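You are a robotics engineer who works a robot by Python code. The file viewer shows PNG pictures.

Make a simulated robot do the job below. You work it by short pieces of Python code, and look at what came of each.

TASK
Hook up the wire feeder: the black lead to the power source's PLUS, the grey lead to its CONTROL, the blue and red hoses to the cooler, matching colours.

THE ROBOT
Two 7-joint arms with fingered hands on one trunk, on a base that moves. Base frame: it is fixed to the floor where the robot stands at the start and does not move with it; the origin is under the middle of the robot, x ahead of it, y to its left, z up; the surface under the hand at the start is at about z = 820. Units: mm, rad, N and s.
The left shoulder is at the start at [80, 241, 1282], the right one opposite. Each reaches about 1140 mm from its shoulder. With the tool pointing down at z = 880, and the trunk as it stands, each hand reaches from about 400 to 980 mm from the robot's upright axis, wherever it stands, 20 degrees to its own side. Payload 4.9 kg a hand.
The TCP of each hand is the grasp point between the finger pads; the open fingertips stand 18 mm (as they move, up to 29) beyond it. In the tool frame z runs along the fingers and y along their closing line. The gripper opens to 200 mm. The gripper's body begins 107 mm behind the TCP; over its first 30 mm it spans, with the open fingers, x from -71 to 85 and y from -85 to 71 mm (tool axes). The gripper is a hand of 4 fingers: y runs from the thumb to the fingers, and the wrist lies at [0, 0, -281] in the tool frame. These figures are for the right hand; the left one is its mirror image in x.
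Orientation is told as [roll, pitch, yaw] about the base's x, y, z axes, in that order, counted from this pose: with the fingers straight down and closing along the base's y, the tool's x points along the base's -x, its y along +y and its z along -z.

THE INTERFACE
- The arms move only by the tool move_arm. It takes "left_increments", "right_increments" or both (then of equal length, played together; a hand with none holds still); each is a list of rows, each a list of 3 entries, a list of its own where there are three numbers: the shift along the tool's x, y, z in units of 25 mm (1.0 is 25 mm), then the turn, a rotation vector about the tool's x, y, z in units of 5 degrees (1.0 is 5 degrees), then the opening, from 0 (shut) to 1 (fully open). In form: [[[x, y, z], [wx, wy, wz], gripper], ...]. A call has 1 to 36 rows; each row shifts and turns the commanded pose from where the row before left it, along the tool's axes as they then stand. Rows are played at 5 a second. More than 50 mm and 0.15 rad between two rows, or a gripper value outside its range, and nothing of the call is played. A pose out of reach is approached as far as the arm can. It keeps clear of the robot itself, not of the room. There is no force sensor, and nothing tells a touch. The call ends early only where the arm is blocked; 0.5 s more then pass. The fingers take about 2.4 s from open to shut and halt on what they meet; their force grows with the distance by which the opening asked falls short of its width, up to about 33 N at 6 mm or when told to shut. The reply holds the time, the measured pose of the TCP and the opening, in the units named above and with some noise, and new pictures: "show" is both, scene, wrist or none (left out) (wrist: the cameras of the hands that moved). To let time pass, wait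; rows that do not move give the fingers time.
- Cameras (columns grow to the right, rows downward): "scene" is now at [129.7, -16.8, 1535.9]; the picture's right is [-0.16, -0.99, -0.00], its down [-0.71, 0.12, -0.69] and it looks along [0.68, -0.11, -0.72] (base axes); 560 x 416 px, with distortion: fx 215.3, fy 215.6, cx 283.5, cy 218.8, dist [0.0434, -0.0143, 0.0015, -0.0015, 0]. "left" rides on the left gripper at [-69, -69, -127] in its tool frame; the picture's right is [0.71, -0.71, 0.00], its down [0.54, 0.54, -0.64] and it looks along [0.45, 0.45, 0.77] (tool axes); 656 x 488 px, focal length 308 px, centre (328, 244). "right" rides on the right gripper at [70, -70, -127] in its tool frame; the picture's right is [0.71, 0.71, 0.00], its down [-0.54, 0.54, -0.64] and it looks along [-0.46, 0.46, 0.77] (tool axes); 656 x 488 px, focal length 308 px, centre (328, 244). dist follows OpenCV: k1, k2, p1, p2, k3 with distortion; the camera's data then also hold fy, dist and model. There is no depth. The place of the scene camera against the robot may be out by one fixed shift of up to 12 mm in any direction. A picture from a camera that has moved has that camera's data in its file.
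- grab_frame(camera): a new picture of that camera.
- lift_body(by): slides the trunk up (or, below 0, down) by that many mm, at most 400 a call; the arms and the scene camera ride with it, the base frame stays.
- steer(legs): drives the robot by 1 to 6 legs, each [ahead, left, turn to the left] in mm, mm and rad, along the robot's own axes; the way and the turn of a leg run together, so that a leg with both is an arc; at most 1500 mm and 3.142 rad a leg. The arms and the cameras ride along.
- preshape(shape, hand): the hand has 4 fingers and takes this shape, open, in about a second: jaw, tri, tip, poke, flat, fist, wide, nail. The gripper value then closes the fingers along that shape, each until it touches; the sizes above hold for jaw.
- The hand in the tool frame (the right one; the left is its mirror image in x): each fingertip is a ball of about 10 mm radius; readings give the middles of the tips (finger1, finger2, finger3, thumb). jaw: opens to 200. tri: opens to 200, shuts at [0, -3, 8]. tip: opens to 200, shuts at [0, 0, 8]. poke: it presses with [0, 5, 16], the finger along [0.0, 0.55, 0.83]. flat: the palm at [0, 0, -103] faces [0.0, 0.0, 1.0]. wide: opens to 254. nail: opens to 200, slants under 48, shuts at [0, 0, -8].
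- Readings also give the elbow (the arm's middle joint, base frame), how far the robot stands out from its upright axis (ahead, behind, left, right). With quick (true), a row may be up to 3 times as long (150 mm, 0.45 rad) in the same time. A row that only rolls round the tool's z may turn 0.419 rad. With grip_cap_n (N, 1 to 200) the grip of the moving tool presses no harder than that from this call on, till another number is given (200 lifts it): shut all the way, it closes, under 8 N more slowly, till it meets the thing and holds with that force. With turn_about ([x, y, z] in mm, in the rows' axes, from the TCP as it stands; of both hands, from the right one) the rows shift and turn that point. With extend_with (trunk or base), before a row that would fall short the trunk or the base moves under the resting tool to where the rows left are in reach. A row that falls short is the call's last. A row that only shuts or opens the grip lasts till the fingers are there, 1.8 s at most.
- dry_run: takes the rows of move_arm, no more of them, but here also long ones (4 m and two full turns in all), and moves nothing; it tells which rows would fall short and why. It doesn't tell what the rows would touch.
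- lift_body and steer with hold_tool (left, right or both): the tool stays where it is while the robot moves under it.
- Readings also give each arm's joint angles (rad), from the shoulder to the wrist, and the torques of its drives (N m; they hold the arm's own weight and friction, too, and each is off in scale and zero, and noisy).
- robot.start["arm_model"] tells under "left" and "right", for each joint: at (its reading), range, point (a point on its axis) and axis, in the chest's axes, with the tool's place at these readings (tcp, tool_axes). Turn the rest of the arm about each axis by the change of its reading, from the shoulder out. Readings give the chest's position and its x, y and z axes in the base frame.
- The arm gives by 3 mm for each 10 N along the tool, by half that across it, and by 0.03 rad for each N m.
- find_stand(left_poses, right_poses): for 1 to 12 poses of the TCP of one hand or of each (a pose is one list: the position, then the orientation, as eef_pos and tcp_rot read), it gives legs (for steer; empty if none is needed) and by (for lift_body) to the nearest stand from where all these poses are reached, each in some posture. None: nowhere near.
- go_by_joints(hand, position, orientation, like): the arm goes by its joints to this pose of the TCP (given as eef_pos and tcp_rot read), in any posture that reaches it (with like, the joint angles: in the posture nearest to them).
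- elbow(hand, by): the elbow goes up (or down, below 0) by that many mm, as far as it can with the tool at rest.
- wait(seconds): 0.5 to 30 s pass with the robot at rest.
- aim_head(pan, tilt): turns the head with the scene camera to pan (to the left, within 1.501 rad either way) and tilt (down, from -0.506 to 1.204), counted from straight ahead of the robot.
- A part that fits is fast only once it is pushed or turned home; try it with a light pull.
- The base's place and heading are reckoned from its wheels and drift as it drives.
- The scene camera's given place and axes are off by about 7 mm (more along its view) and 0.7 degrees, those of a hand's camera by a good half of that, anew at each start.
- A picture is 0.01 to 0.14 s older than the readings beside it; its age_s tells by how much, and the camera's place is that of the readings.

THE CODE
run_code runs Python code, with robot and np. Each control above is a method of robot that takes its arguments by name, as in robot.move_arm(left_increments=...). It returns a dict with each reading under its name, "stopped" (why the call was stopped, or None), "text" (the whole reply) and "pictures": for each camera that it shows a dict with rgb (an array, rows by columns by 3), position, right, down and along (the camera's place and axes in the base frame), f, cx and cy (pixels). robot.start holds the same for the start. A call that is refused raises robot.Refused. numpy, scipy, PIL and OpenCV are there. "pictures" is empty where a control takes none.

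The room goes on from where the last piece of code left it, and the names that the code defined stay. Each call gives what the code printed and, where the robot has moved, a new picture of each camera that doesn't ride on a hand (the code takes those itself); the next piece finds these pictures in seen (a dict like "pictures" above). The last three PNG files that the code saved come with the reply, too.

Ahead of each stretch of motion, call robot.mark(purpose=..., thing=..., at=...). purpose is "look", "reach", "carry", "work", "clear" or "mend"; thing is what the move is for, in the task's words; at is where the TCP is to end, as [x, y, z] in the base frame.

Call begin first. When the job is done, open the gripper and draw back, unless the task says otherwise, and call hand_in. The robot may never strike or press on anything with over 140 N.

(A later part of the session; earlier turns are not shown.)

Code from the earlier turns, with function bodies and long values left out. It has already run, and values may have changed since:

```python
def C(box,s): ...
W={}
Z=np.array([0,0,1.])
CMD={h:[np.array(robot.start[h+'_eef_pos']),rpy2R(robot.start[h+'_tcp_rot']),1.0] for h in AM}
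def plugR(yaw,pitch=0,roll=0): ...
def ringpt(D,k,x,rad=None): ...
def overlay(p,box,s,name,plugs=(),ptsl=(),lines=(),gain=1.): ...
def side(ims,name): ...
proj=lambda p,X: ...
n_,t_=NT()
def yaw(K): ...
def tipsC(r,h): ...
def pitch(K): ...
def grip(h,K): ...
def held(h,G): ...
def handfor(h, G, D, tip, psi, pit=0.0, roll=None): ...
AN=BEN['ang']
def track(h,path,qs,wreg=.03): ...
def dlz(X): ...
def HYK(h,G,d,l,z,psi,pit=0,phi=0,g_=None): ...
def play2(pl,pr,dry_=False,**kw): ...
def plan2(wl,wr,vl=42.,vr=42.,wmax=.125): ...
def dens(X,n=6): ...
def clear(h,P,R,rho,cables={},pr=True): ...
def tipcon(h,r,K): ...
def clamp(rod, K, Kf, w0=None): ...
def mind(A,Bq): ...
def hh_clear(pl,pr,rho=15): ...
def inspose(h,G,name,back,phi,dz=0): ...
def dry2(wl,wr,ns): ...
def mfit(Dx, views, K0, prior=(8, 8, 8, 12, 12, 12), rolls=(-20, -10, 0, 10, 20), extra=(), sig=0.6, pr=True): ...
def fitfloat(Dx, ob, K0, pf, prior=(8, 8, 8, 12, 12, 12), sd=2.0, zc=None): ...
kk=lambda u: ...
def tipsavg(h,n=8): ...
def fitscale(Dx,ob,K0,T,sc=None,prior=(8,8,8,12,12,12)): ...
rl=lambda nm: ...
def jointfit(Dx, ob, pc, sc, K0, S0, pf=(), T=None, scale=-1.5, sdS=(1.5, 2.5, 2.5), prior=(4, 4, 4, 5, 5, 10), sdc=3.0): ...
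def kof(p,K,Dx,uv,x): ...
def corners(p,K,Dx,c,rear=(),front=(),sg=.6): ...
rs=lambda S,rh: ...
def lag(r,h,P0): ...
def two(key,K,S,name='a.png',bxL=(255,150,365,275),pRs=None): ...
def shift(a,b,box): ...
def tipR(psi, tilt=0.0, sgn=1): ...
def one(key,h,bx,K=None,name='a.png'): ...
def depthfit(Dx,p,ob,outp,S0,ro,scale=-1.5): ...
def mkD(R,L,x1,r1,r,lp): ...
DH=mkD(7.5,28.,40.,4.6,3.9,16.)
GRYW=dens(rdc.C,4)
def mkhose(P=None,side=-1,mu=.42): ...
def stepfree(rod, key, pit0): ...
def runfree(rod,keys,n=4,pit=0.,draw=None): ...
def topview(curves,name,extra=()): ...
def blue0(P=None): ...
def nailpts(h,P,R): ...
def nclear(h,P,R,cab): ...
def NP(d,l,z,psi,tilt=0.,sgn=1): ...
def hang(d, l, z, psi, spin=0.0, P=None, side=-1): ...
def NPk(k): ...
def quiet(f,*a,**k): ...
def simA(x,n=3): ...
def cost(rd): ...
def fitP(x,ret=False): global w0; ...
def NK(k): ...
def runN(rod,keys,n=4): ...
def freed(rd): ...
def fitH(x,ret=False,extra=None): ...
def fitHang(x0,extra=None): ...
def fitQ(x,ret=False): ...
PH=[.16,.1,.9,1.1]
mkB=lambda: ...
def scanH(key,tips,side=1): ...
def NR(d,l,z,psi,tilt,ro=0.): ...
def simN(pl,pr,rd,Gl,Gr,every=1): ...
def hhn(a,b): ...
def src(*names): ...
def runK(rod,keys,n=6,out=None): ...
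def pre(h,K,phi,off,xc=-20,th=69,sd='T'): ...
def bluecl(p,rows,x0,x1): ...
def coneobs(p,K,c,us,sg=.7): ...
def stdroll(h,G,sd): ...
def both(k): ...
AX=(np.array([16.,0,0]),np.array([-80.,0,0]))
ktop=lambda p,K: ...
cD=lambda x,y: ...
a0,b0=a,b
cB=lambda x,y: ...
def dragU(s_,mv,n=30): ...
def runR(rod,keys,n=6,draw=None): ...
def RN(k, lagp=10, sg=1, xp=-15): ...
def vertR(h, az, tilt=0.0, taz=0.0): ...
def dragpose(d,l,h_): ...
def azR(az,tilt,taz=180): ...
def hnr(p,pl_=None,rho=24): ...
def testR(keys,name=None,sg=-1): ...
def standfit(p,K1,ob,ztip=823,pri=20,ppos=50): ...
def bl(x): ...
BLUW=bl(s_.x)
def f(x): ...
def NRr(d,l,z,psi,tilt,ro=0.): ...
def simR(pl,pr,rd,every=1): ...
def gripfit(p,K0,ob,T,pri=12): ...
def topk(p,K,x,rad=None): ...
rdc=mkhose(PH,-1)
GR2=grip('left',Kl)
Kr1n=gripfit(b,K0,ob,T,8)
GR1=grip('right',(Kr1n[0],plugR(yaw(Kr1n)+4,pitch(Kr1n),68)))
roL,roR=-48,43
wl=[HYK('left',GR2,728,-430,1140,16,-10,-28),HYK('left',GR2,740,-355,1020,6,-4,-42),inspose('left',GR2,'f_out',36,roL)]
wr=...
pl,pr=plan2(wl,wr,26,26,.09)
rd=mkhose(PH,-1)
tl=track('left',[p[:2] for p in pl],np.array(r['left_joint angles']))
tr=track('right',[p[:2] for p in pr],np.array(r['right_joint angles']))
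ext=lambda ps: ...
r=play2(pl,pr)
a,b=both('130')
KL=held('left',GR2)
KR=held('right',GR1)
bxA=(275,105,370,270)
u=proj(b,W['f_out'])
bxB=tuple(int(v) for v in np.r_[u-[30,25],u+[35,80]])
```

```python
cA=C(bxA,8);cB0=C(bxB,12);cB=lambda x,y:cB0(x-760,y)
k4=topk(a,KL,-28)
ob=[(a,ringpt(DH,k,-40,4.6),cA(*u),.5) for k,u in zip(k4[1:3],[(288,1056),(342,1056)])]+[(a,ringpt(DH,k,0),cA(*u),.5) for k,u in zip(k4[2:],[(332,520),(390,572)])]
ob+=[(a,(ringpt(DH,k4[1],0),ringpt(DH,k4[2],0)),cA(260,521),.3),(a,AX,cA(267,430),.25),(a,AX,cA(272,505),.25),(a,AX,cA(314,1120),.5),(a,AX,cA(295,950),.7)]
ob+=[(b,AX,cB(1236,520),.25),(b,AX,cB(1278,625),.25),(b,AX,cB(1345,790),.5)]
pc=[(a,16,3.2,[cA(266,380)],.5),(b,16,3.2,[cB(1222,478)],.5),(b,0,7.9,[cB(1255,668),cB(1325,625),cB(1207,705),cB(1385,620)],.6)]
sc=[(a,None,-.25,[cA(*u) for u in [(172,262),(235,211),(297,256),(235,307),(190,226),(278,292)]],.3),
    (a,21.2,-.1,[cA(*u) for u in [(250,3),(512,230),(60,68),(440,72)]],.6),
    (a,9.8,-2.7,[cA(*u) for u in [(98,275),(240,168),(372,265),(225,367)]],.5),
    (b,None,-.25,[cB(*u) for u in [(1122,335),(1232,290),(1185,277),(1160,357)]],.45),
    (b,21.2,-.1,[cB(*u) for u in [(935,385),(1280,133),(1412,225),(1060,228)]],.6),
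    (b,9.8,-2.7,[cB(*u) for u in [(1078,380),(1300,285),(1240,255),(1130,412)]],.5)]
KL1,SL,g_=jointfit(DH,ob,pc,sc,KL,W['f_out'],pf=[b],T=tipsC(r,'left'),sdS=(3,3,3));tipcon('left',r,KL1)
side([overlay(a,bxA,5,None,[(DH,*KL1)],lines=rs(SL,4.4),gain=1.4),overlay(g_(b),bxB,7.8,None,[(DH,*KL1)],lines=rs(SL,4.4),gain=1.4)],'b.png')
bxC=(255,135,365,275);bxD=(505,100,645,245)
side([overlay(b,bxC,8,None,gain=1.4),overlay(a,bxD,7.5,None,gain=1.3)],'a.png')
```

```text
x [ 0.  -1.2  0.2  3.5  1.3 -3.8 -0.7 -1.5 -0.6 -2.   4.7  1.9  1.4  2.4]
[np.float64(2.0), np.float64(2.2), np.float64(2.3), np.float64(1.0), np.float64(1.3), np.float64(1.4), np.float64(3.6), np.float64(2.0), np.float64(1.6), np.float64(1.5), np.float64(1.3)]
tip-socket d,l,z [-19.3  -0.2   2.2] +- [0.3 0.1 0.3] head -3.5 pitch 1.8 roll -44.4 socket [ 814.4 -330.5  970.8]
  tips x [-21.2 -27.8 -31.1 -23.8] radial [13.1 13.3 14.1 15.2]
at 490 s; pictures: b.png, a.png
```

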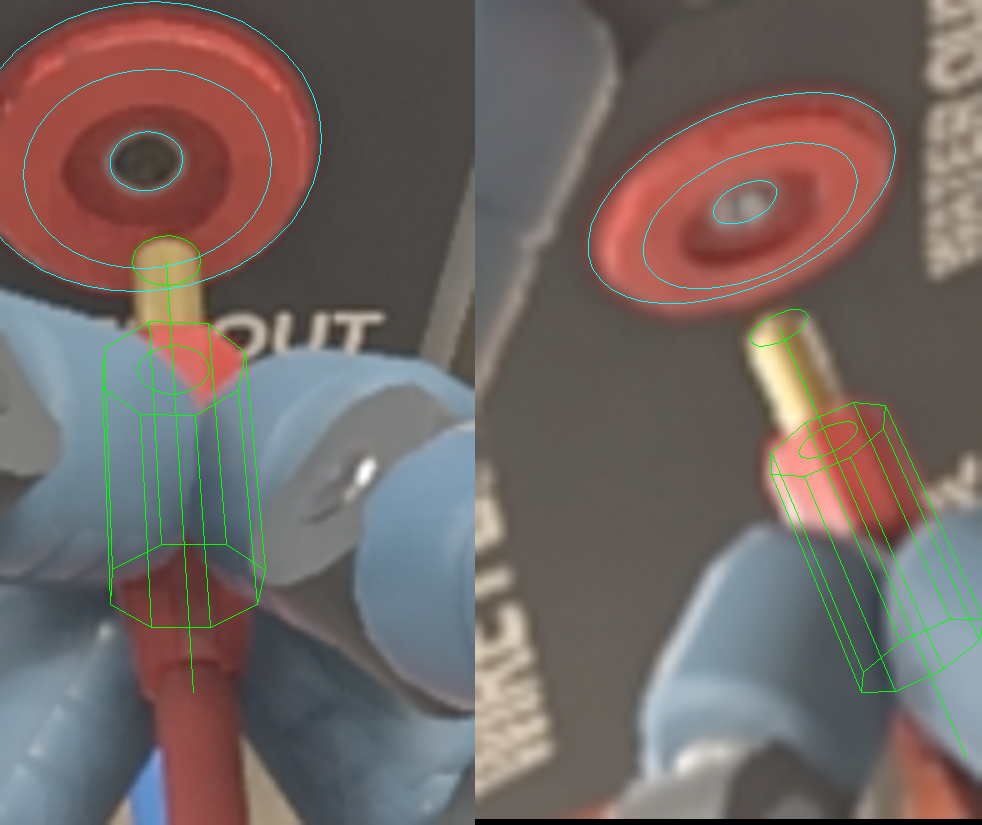

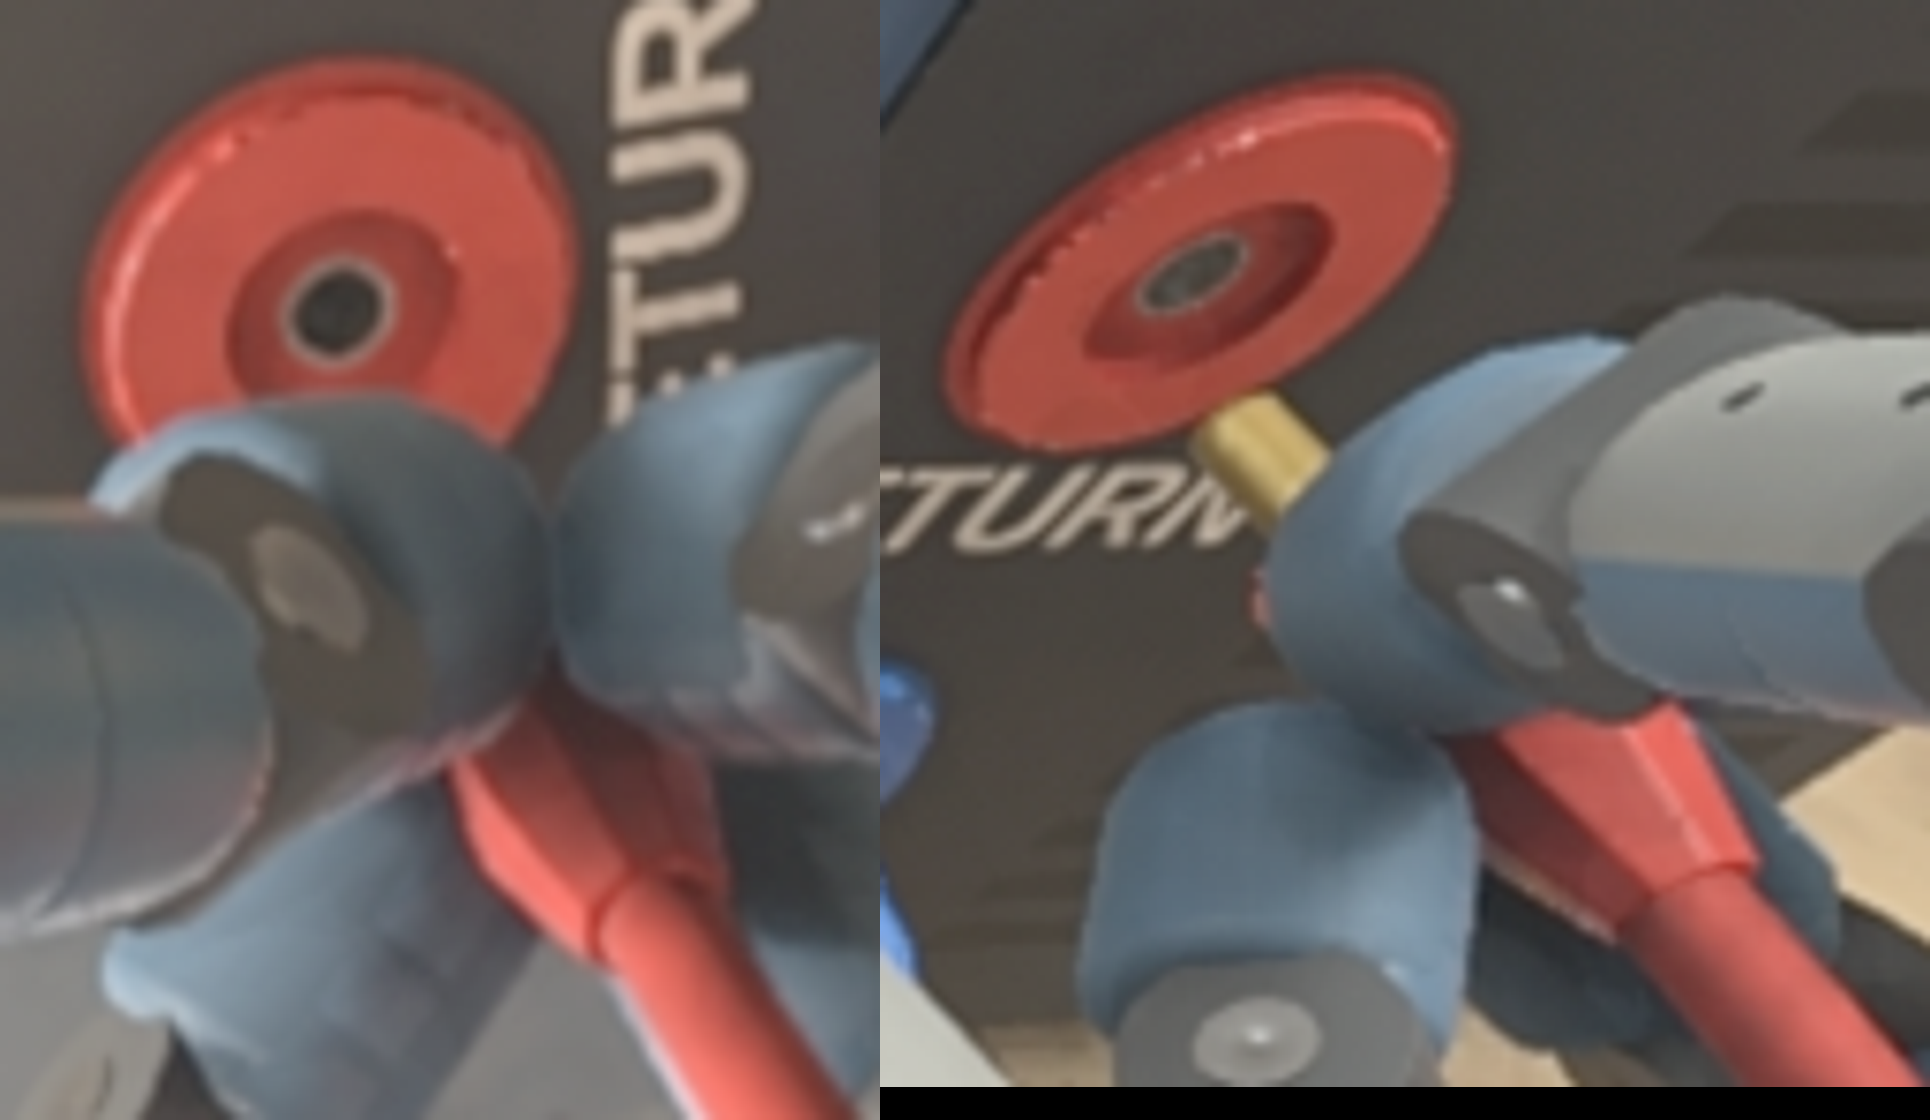

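```python
GR2=grip('left',KL1)
cC=C(bxC,8);cD0=C(bxD,7.5);cD=lambda x,y:cD0(x-880,y)
sc=[(b,None,-.25,[cC(*u) for u in [(287,315),(342,257),(392,300),(335,360),(305,273),(372,342)]],.3),
    (b,21.2,-.1,[cC(*u) for u in [(80,330),(350,55),(580,260),(170,135),(515,115)]],.6),
    (b,9.8,-2.7,[cC(*u) for u in [(225,330),(355,208),(462,285)]],.5),
    (a,None,-.25,[cD(*u) for u in [(1138,292),(1247,250),(1222,233),(1165,313),(1220,290),(1165,253)]],.3),
    (a,21.2,-.1,[cD(*u) for u in [(942,385),(1365,70),(1460,140),(1120,168)]],.6),
    (a,9.8,-2.7,[cD(*u) for u in [(1082,350),(1336,232),(1290,200),(1140,382),(1265,325)]],.5)]
pc=[(a,16,3.2,[cD(1230,405),cD(1258,393),cD(1205,420)],.5),
    (b,-40,4.8,[cC(*u) for u in [(590,950),(592,910),(622,878),(672,870),(715,890)]],.6),(a,-40,4.8,[cD(*u) for u in [(1617,930),(1650,895),(1705,868),(1758,862)]],.6),
    (b,-28,8.0,[cC(*u) for u in [(447,770),(465,835),(712,765)]],.8),(a,0,8.0,[cD(1252,590)],.8)]
ob=[(b,AX,cC(690,985),.7),(b,AX,cC(582,780),.6),(a,AX,cD(1250,432),.25),(a,AX,cD(1300,490),.3),(a,AX,cD(1712,945),.6)]
KR1,SR,g2=jointfit(DH,ob,pc,sc,KR,W['c_ret'],pf=[a],T=tipsC(r,'right'),sdS=(3,3,3));tipcon('right',r,KR1)
cone=lambda K:[K[0]+K[1]@ringpt(DH,k,-40,4.6) for k in range(8)]
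side([overlay(b,bxC,7,None,[(DH,*KR1)],lines=rs(SR,4.4),gain=1.4,ptsl=cone(KR1)),overlay(g2(a),bxD,6.8,None,[(DH,*KR1)],lines=rs(SR,4.4),gain=1.3,ptsl=cone(KR1))],'b.png')
```

```text
x [-1.  -0.3 -3.8 -0.   4.8 -2.1 -2.4 -1.4 -3.2 -0.5  4.6  1.7 -3.3 -4.8]
[np.float64(1.4), np.float64(1.0), np.float64(2.2), np.float64(1.1), np.float64(6.3), np.float64(0.7), np.float64(1.1), np.float64(0.6), np.float64(1.4), np.float64(2.3), np.float64(1.8), np.float64(2.1), np.float64(0.9)]
tip-socket d,l,z [-17.6   4.3  -1.1] +- [0.3 0.6 0.4] head 1.7 pitch -4.9 roll 43.0 socket [ 812.7 -500.7  968.2]
  tips x [-21.3 -20.9 -16.3 -14.9] radial [14.4 14.5 13.1 12.8]
at 490 s; pictures: b.png
```

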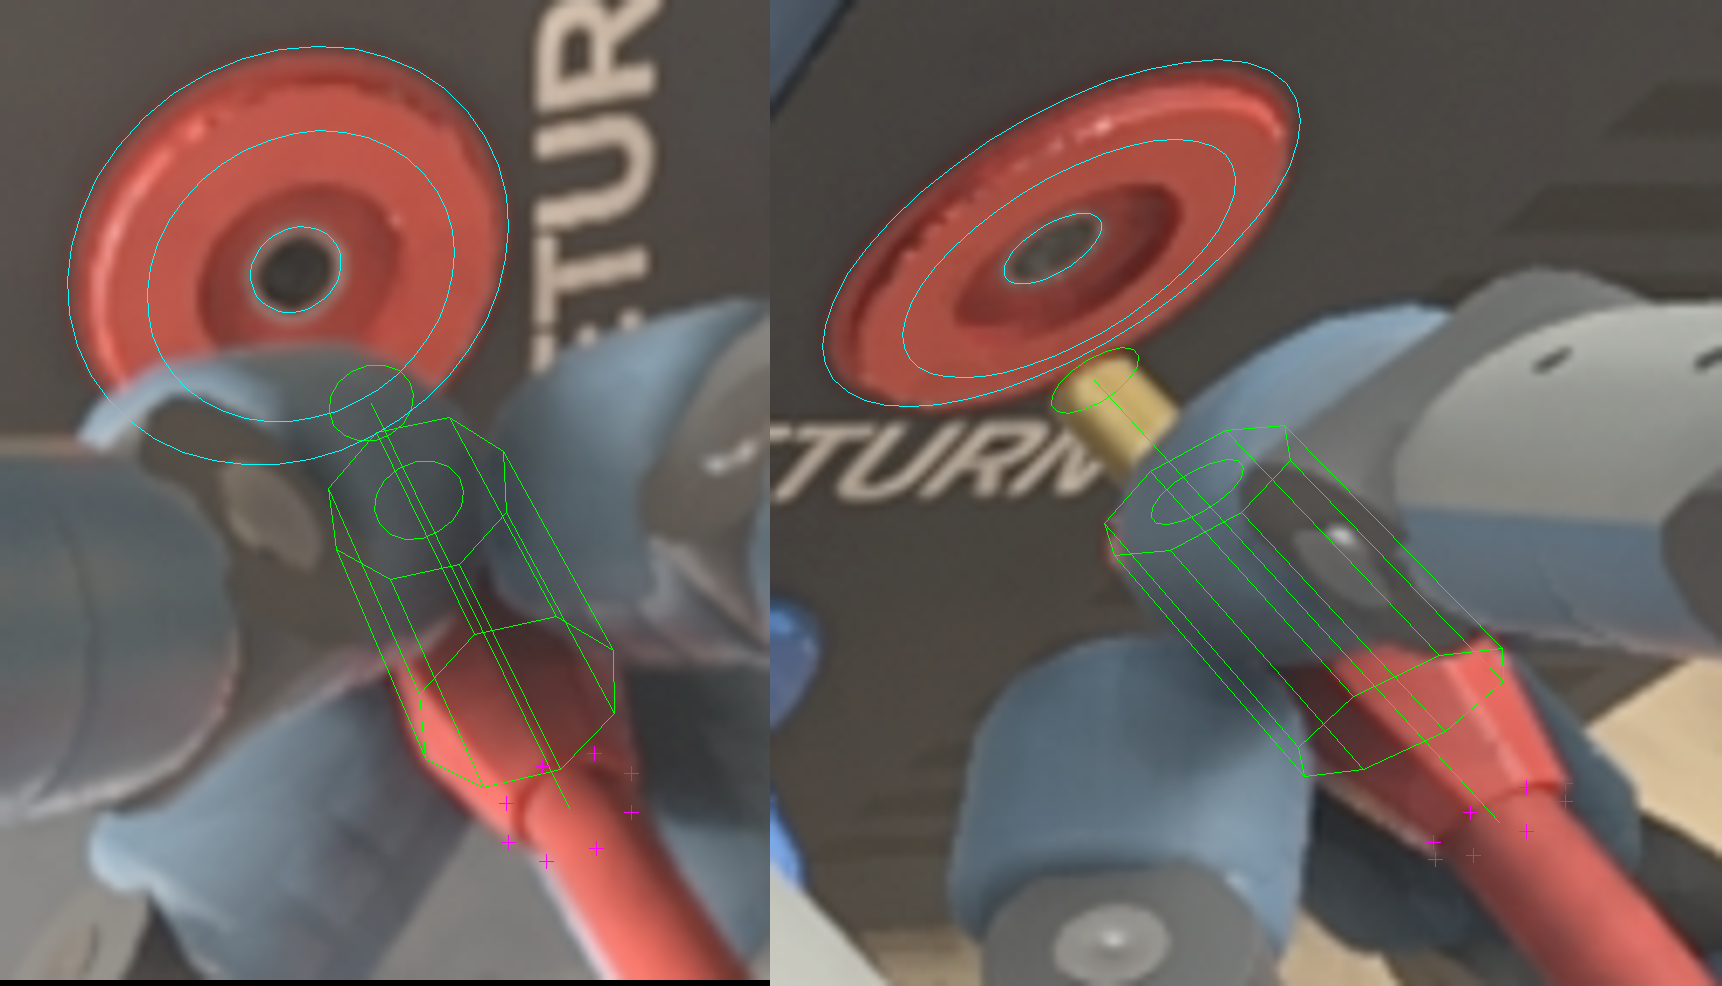

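```python
def kcone(p,K,uv): U=np.array([proj(p,X) for X in cone(K)]);return int(np.linalg.norm(U-uv,axis=1).argmin())
def ridge(p,K,c,end,pts,sg=.5):
    k=kcone(p,K,c(*end));return [(p,ringpt(DH,k,-40,4.6),c(*end),.7)]+[(p,(ringpt(DH,k,-28),ringpt(DH,k,-40,4.6)),c(*u),sg) for u in pts]
ga=g2(a)
ob=[(b,AX,cC(690,985),.7),(a,AX,cD(1250,432),.25),(a,AX,cD(1300,490),.3),(a,AX,cD(1712,945),.6)]
ob+=ridge(b,KR1,cC,(622,878),[(545,740)])+ridge(b,KR1,cC,(592,910),[(480,800)])+ridge(b,KR1,cC,(590,950),[(485,870)])+ridge(b,KR1,cC,(718,890),[(714,790)],.7)
for e,ps_ in (((1650,895),[(1520,760)]),((1705,868),[(1635,745)]),((1758,862),[(1690,725)]),((1617,930),[(1500,868)])):
    ob+=[(a,)+o[1:] for o in ridge(ga,KR1,cD,e,ps_)]
pc=[(a,16,3.2,[cD(1230,405),cD(1258,393),cD(1205,420)],.5),(a,0,8.0,[cD(1252,590)],.8)]
KR2,SR,g2=jointfit(DH,ob,pc,sc,KR1,W['c_ret'],pf=[a],T=tipsC(r,'right'),sdS=(3,3,3));tipcon('right',r,KR2)
cl=lambda K:[(K[0]+K[1]@ringpt(DH,k,-28),K[0]+K[1]@ringpt(DH,k,-40,4.6)) for k in range(8)]
side([overlay(b,bxC,7,None,[(DH,*KR2)],lines=rs(SR,4.4)+cl(KR2),gain=1.4),overlay(g2(a),bxD,6.8,None,[(DH,*KR2)],lines=rs(SR,4.4)+cl(KR2),gain=1.3)],'b.png')
```

```text
x [-0.3  0.9 -0.4  0.2  0.1  1.5 -2.2 -1.3 -3.3 -1.4  4.6  1.7 -3.  -4.8]
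[np.float64(3.6), np.float64(0.9), np.float64(0.6), np.float64(1.0), np.float64(0.6), np.float64(1.5), np.float64(2.3), np.float64(1.8), np.float64(2.1), np.float64(1.1)]
tip-socket d,l,z [-18.2   5.4  -0.4] +- [0.3 0.5 0.4] head 2.9 pitch -4.0 roll 43.3 socket [ 813.  -500.5  968.1]
  tips x [-21.4 -20.6 -15.7 -14.7] radial [14.8 14.2 12.6 13.3]
at 490 s; pictures: b.png
```

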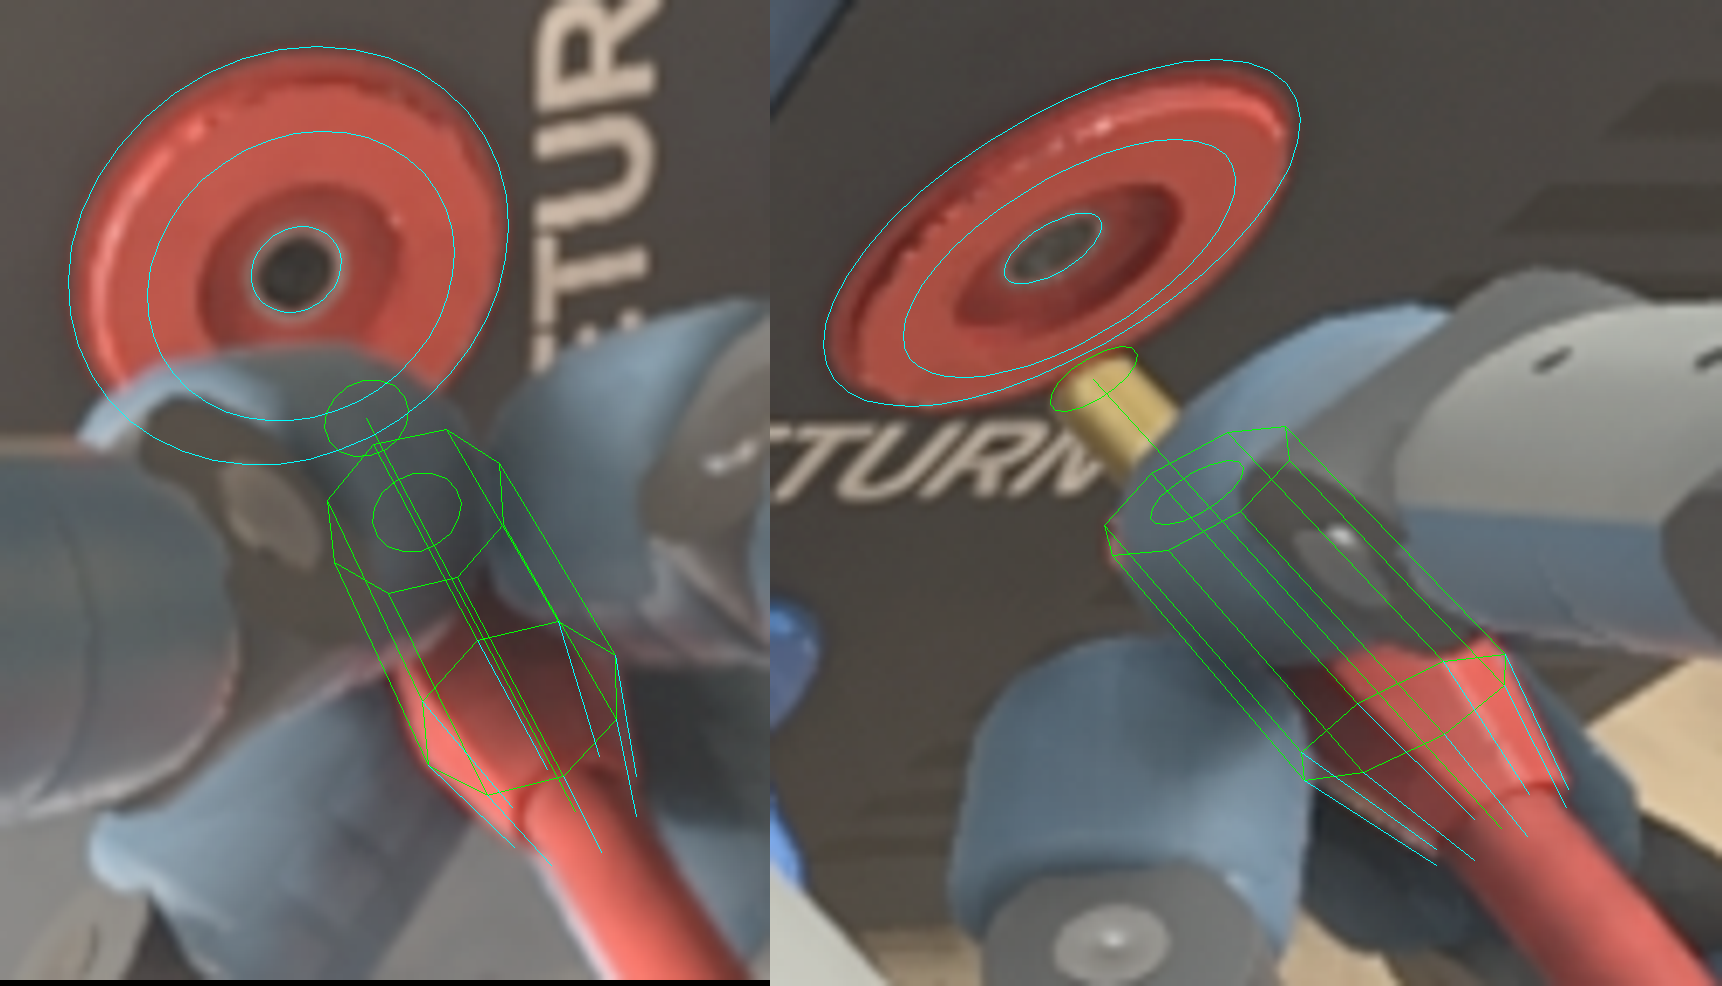

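```python
GR1=grip('right',KR2)
Pl_,Rl_=handfor('left',GR2,DH,SL-n_*4.5,AN,0);Pr_,Rr_=handfor('right',GR1,DH,SR-n_*5.5+t_*.3,AN,0)
print(dlz(Pl_)-dlz(CMD['left'][0]),dlz(Pr_)-dlz(CMD['right'][0]),hh_clear((Pl_,Rl_),(Pr_,Rr_)))
pl,pr=plan2([(Pl_,Rl_,0.)],[(Pr_,Rr_,0.)],5,5,.04);print(len(pl))
x=play2(pl,pr,True)
if 'every row is in reach' in x['text']: r=play2(pl,pr)
```

```text
[14.95 -2.86 -0.59] [12.25 -2.99 -2.45] 60.91529812214196
5
5 ['every row is in reach']
left t 491.0 stopped None pos [ 811.2 -149.3  974.8] err [-1.71  0.73 -1.61] rot err deg [ 0.1  -0.13  0.16] w 8.3
  q [0.339, 1.269, -2.367, 1.916, -0.246, -1.557, -1.628] elbow [547.7, 156.3, 1318.8] chest z 1479.9
  tips [[-13.6, 0.0, 8.2], [-1.0, 17.2, 8.9], [12.9, -2.0, 6.5], [0.0, -11.5, 7.5]]
right t 491.0 stopped None pos [ 858.5 -311.3  971.5] err [2.21 2.82 0.65] rot err deg [-0.27 -0.27  0.15] w 9.0
  q [0.815, 1.21, -2.428, 1.997, -0.52, -1.405, -0.274] elbow [640.3, -716.8, 1294.5] chest z 1479.9
  tips [[14.2, 0.4, 7.9], [1.4, 15.4, 9.3], [-13.6, -0.6, 7.2], [-0.1, -12.4, 8.6]]
at 491 s; pictures: scene
```

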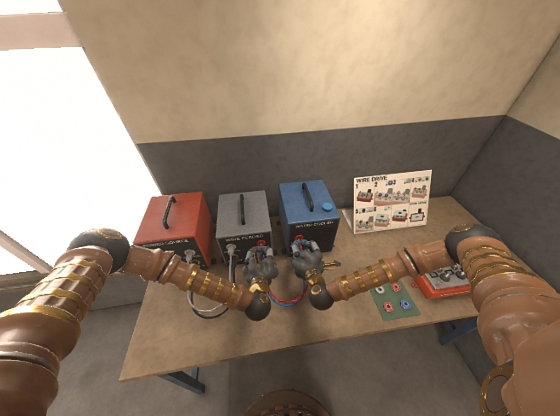

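```python
a,b=both('131');KL=held('left',GR2);KR=held('right',GR1)
bxA=(265,105,365,260);u=proj(b,SL);bxB=tuple(int(v) for v in np.r_[u-[30,25],u+[35,70]]);u=proj(a,SR);bxD=tuple(int(v) for v in np.r_[u-[45,35],u+[80,105]]);print(bxB,bxD)
side([overlay(a,bxA,8,None,gain=1.4),overlay(b,bxB,12,None,gain=1.4)],'a.png')
side([overlay(b,bxC,8,None,gain=1.4),overlay(a,bxD,8,None,gain=1.3)],'b.png')
```

```text
left [ 0.9  1.2 -1.1]
right [2.8 2.5 1.6]
(282, 313, 347, 408) (520, 129, 645, 269)
at 492 s; pictures: a.png, b.png
```

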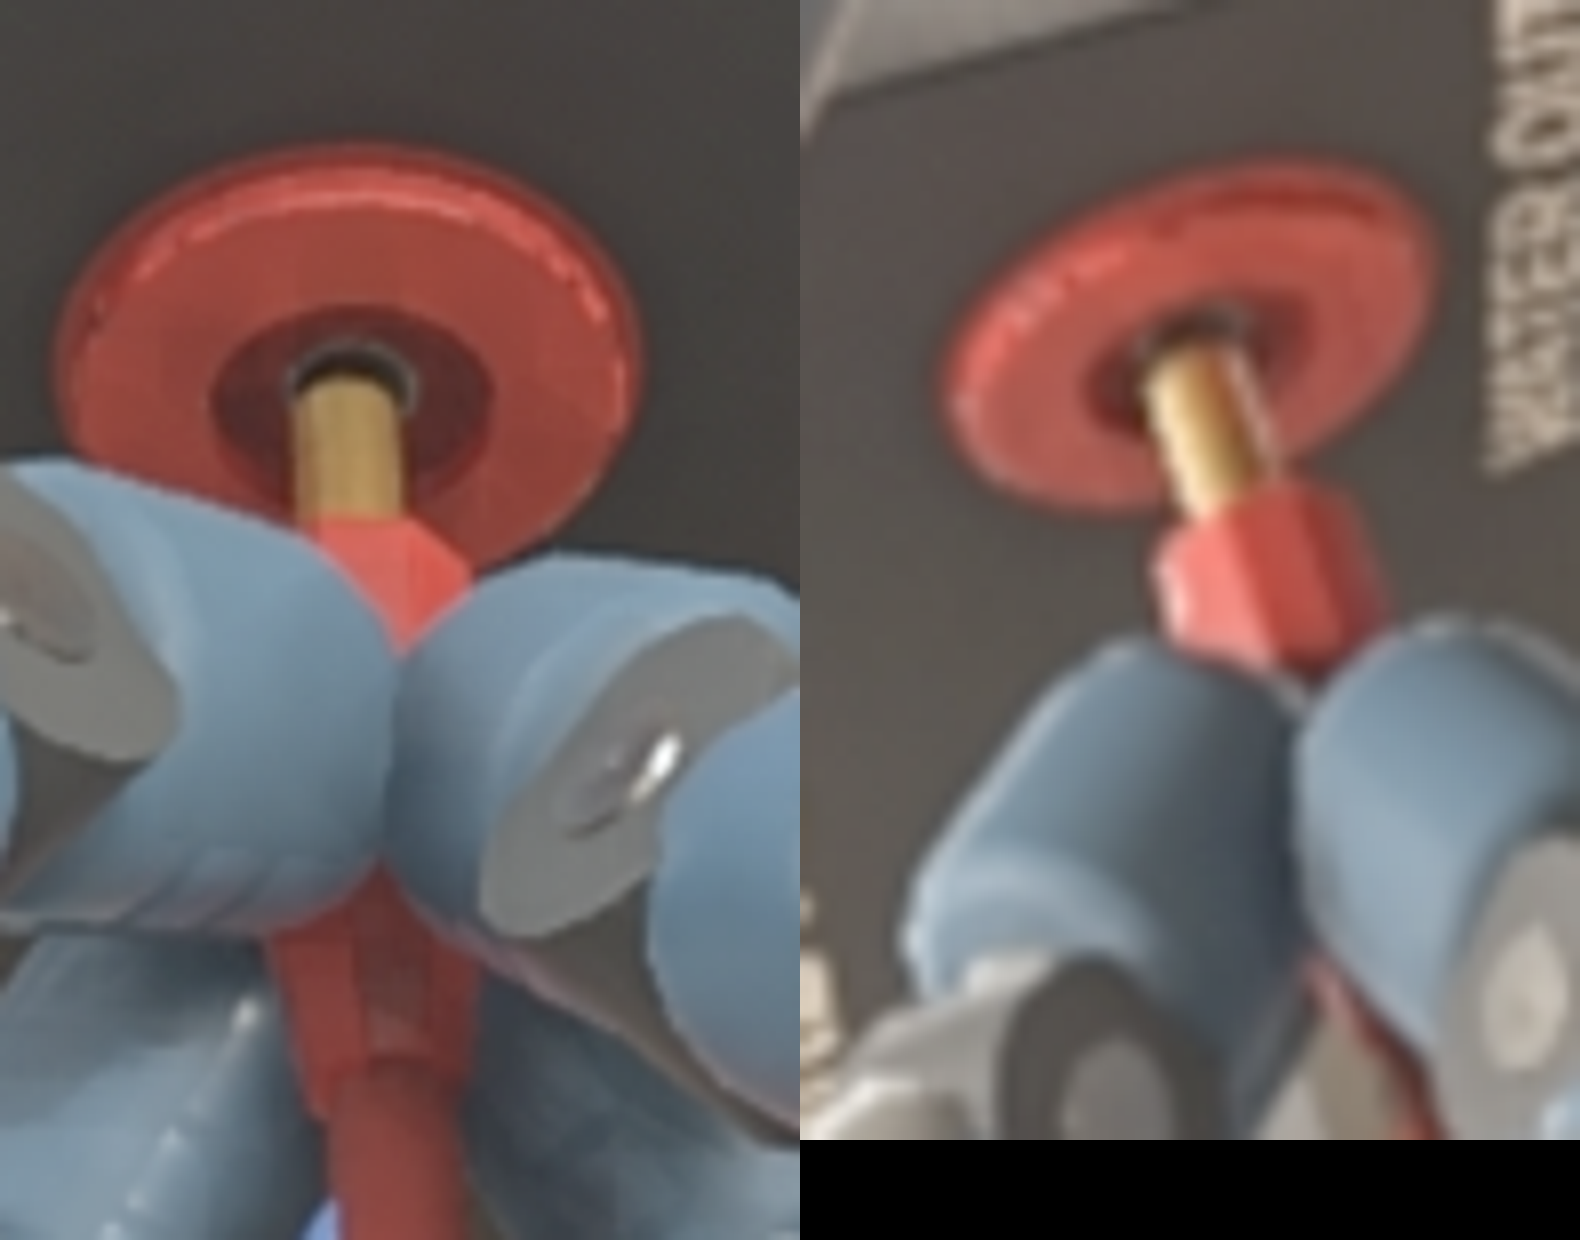

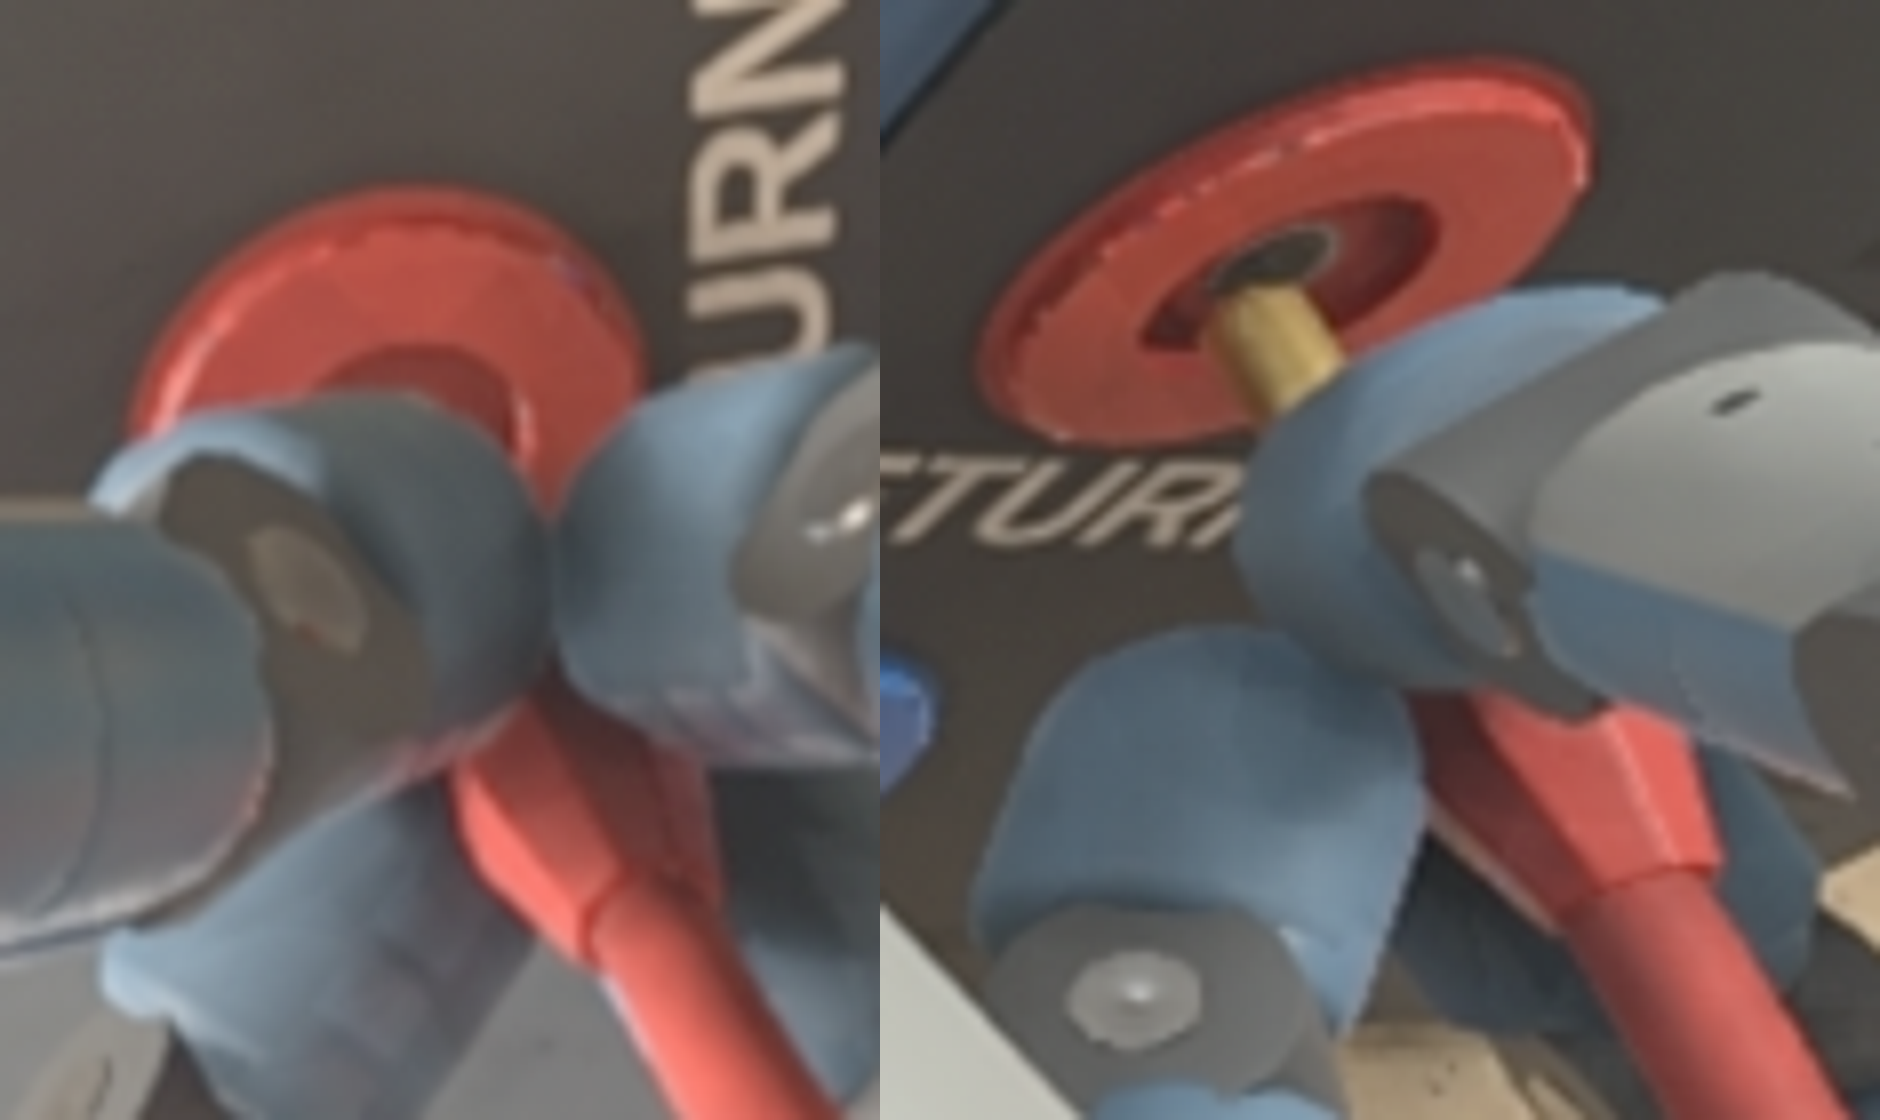

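```python
cA=C(bxA,8);cB0=C(bxB,12);cB=lambda x,y:cB0(x-800,y)
k4=topk(a,KL,-28)
ob=[(a,ringpt(DH,k,-40,4.6),cA(*u),.5) for k,u in zip(k4[1:3],[(368,1055),(422,1055)])]+[(a,ringpt(DH,k,0),cA(*u),.5) for k,u in zip(k4[2:],[(412,518),(472,570)])]
ob+=[(a,(ringpt(DH,k4[1],0),ringpt(DH,k4[2],0)),cA(340,518),.3),(a,AX,cA(346,430),.25),(a,AX,cA(351,505),.25),(a,AX,cA(395,1120),.5),(a,AX,cA(375,950),.7)]
ob+=[(b,AX,cB(1198,380),.25),(b,AX,cB(1232,485),.25),(b,AX,cB(1280,630),.5)]
pc=[(a,16,3.2,[cA(345,376)],.5),(b,16,3.2,[cB(1186,343)],.5),(b,0,7.9,[cB(1205,522),cB(1278,485),cB(1150,562),cB(1335,485)],.6)]
sc=[(a,None,-.25,[cA(*u) for u in [(288,390),(352,343),(415,390),(308,357),(397,357)]],.3),
    (a,21.2,-.1,[cA(*u) for u in [(355,138),(647,365),(50,380),(150,208),(560,210)]],.6),
    (a,9.8,-2.7,[cA(*u) for u in [(212,400),(355,303),(496,395)]],.5),
    (b,None,-.25,[cB(*u) for u in [(1135,355),(1245,325),(1200,308)]],.5),
    (b,21.2,-.1,[cB(*u) for u in [(938,395),(1300,153),(1447,265),(1060,250)]],.6),
    (b,9.8,-2.7,[cB(*u) for u in [(1082,395),(1318,318),(1250,282),(1130,438)]],.5)]
KL1,SL1,g_=jointfit(DH,ob,pc,sc,KL,SL,pf=[b],T=tipsC(r,'left'),sdS=(2,2,2),prior=(1,1,1,5,2,2))
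cD0=C(bxD,8);cD=lambda x,y:cD0(x-880,y)
sc=[(b,21.2,-.1,[cC(*u) for u in [(128,425),(410,183),(650,370),(220,260),(570,235)]],.5),
    (b,9.8,-2.7,[cC(*u) for u in [(318,385),(420,343),(512,410)]],.4),
    (a,None,-.25,[cD(*u) for u in [(1212,285),(1335,245),(1300,228),(1245,247),(1315,273)]],.3),
    (a,21.2,-.1,[cD(*u) for u in [(975,370),(1485,53),(1598,140),(1180,170)]],.6),
    (a,9.8,-2.7,[cD(*u) for u in [(1140,338),(1441,225),(1390,194),(1200,372),(1380,307)]],.5)]
ob=[(b,AX,cC(685,985),.7),(a,AX,cD(1262,318),.25),(a,AX,cD(1303,385),.3),(a,AX,cD(1660,950),.6)]
ob+=ridge(b,KR,cC,(620,880),[(545,740)])+ridge(b,KR,cC,(588,910),[(480,800)])+ridge(b,KR,cC,(585,955),[(483,870)])+ridge(b,KR,cC,(715,892),[(712,790)],.7)
ga=dict(a,position=a['position']+(g2(a0)['position']-a0['position'] if False else 0))
d_=np.array(cD(1645,905))-proj(a,KR[0]-KR[1][:,0]*40);print(d_)
cDs=lambda x,y:np.array(cD(x,y))-d_
for e,ps_ in (((1595,892),[(1490,730)]),((1665,868),[(1620,750)]),((1722,868),[(1692,745)]),((1560,935),[(1450,845)])):
    ob+=[(a,o[1],np.array(o[2])+d_,o[3]) for o in ridge(a,KR,cDs,e,ps_)]
pc=[(a,16,3.2,[cD(1245,290),cD(1280,281),cD(1220,305)],.5)]
KR1,SR1,g2=jointfit(DH,ob,pc,sc,KR,SR,pf=[a],T=tipsC(r,'right'),sdS=(2,2,2),prior=(1,1,1,5,2,2))
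side([overlay(a,bxA,4.5,None,[(DH,*KL1)],lines=rs(SL1,4.4),gain=1.4),overlay(g_(b),bxB,6.5,None,[(DH,*KL1)],lines=rs(SL1,4.4),gain=1.4),overlay(b,bxC,4.5,None,[(DH,*KR1)],lines=rs(SR1,4.4)+cl(KR1),gain=1.4),overlay(g2(a),bxD,4.5,None,[(DH,*KR1)],lines=rs(SR1,4.4)+cl(KR1),gain=1.3)],'a.png')
```

```text
x [ 0.  -0.1  0.2  0.8 -0.4 -0.2 -1.4 -0.5 -0.2 -2.2  4.5  2.2  2.8  0.6]
[np.float64(1.8), np.float64(2.2), np.float64(2.0), np.float64(1.3), np.float64(0.2), np.float64(1.1), np.float64(1.7), np.float64(1.0), np.float64(1.9), np.float64(0.8), np.float64(1.3)]
tip-socket d,l,z [-3.1  0.6  0.5] +- [0.3 0.1 0.3] head 0.1 pitch 0.4 roll -43.6 socket [ 813.  -331.1  970.6]
[ 0.88 -4.53]
x [-0.2  0.2 -0.4  1.2  1.2  0.2 -2.1 -1.3  1.  -0.9  4.3 -0.9 -2.5 -2.1]
[np.float64(1.5), np.float64(0.6), np.float64(0.8), np.float64(1.8), np.float64(1.0), np.float64(3.2), np.float64(1.6), np.float64(1.3)]
tip-socket d,l,z [-3.5  2.3 -1.4] +- [0.3 0.5 0.3] head 1.0 pitch -0.7 roll 44.5 socket [ 810.8 -501.8  969.2]
at 492 s; pictures: a.png
```

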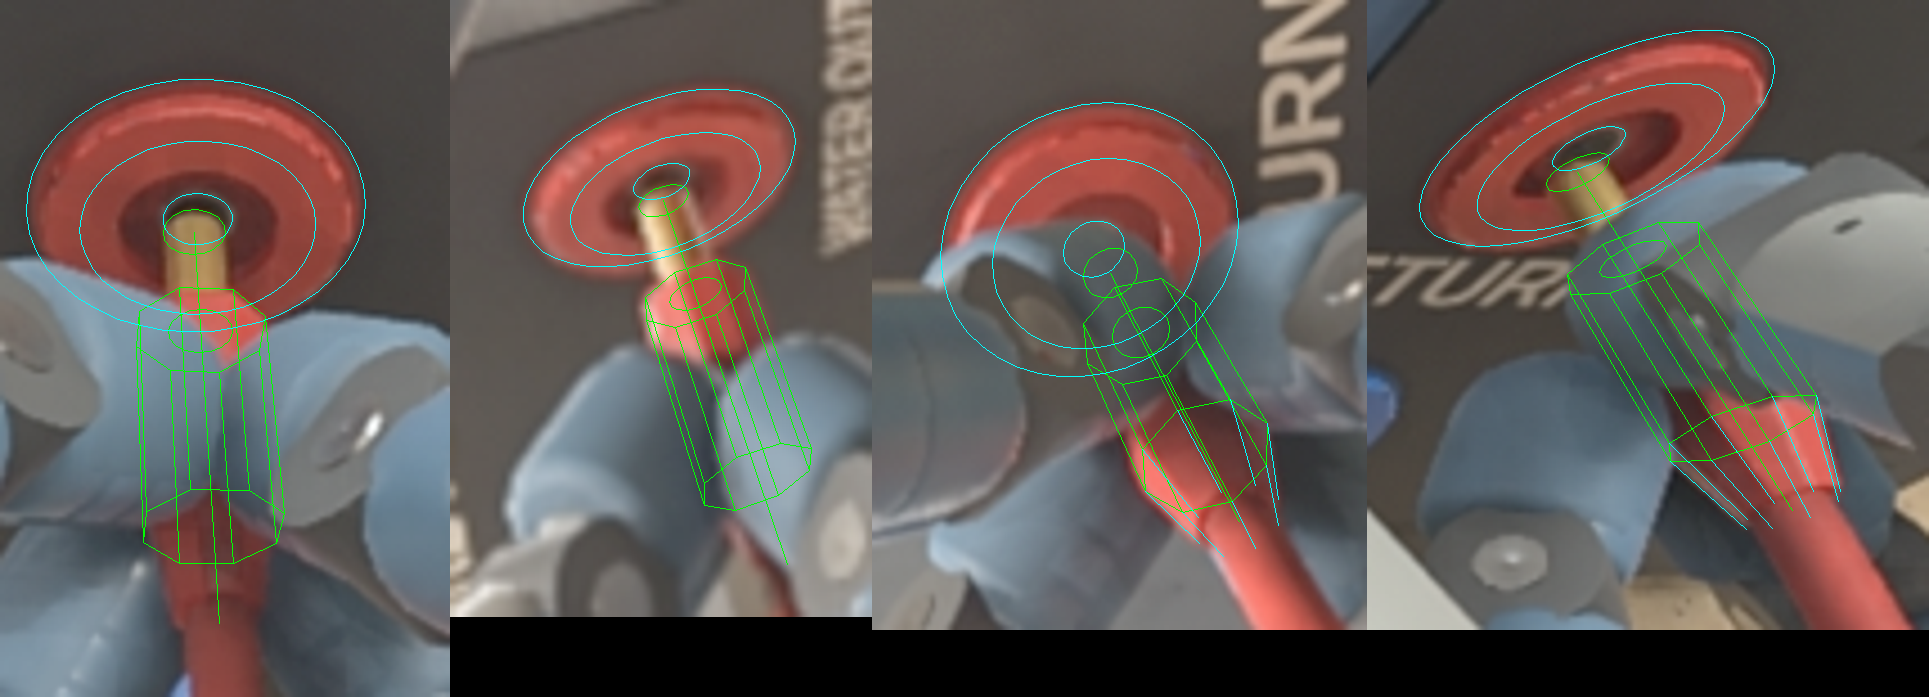

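```python
GR2=grip('left',KL1);GR1=grip('right',KR1)
P0=CMD['left'][0]-t_*.55-Z*.4;R0=CMD['left'][1].copy();P0R=CMD['right'][0]-t_*2.1+Z*1.3;R0R=CMD['right'][1].copy()
robot.mark(purpose='work',thing='red hose into WATER OUT',at=[float(v) for v in P0+n_*19.1])
pl=[(P0+n_*x,R0,0.) for x in (.7,2.2,4,6,8,10,12,14)];pr=[(P0R,R0R,0.)]*len(pl)
r=play2(pl,pr);lag(r,'left',P0)
```

```text
left t 493.7 stopped None pos [ 823.9 -146.9  975.5] err [-2.77  0.48 -0.51] rot err deg [ 0.11 -0.03  0.23] w 8.3
  q [0.337, 1.276, -2.356, 1.894, -0.236, -1.529, -1.628] elbow [551.0, 154.2, 1319.2] chest z 1479.9
  tips [[-13.6, 0.0, 8.2], [-1.0, 17.2, 8.9], [12.9, -2.0, 6.5], [0.0, -11.5, 7.5]]
right t 493.7 stopped None pos [ 858.1 -315.   972.8] err [1.33 1.17 0.65] rot err deg [-0.21 -0.31  0.05] w 9.0
  q [0.822, 1.215, -2.429, 2.002, -0.522, -1.403, -0.272] elbow [640.9, -717.5, 1291.7] chest z 1479.9
  tips [[14.2, 0.4, 7.9], [-0.1, 15.0, 8.5], [-14.7, -0.2, 7.2], [-0.1, -12.4, 8.6]]
t 493.7 cmd 14.0 reached d,l,z [11.4  1.1 -0.5] rot [ 0.1 -0.   0.2] w 8.3 [[-13.6, 0.0, 8.2], [-1.0, 17.2, 8.9], [12.9, -2.0, 6.5], [0.0, -11.5, 7.5]] None
at 494 s; pictures: scene
```

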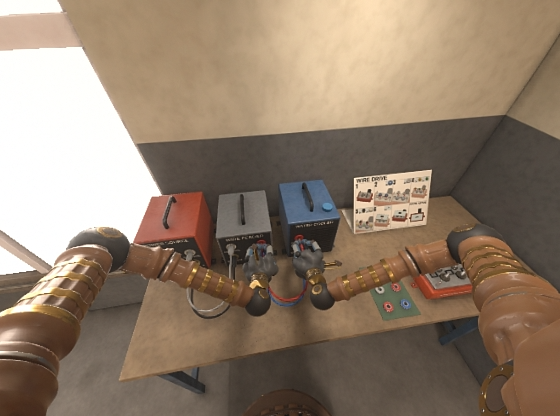

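```python
aP,bP=a,b
a,b=both('132');u=proj(a,SR1);bxD=tuple(int(v) for v in np.r_[u-[45,35],u+[70,105]]);print(bxD)
side([overlay(a,bxA,5.5,None,gain=1.4),overlay(b,bxB,8,None,gain=1.4),overlay(a,bxD,6.5,None,gain=1.3)],'a.png')
```

```text
left [-1.5  1.3 -1.1]
right [0.1 1.9 2.2]
(534, 146, 649, 286)
at 494 s; pictures: a.png
```

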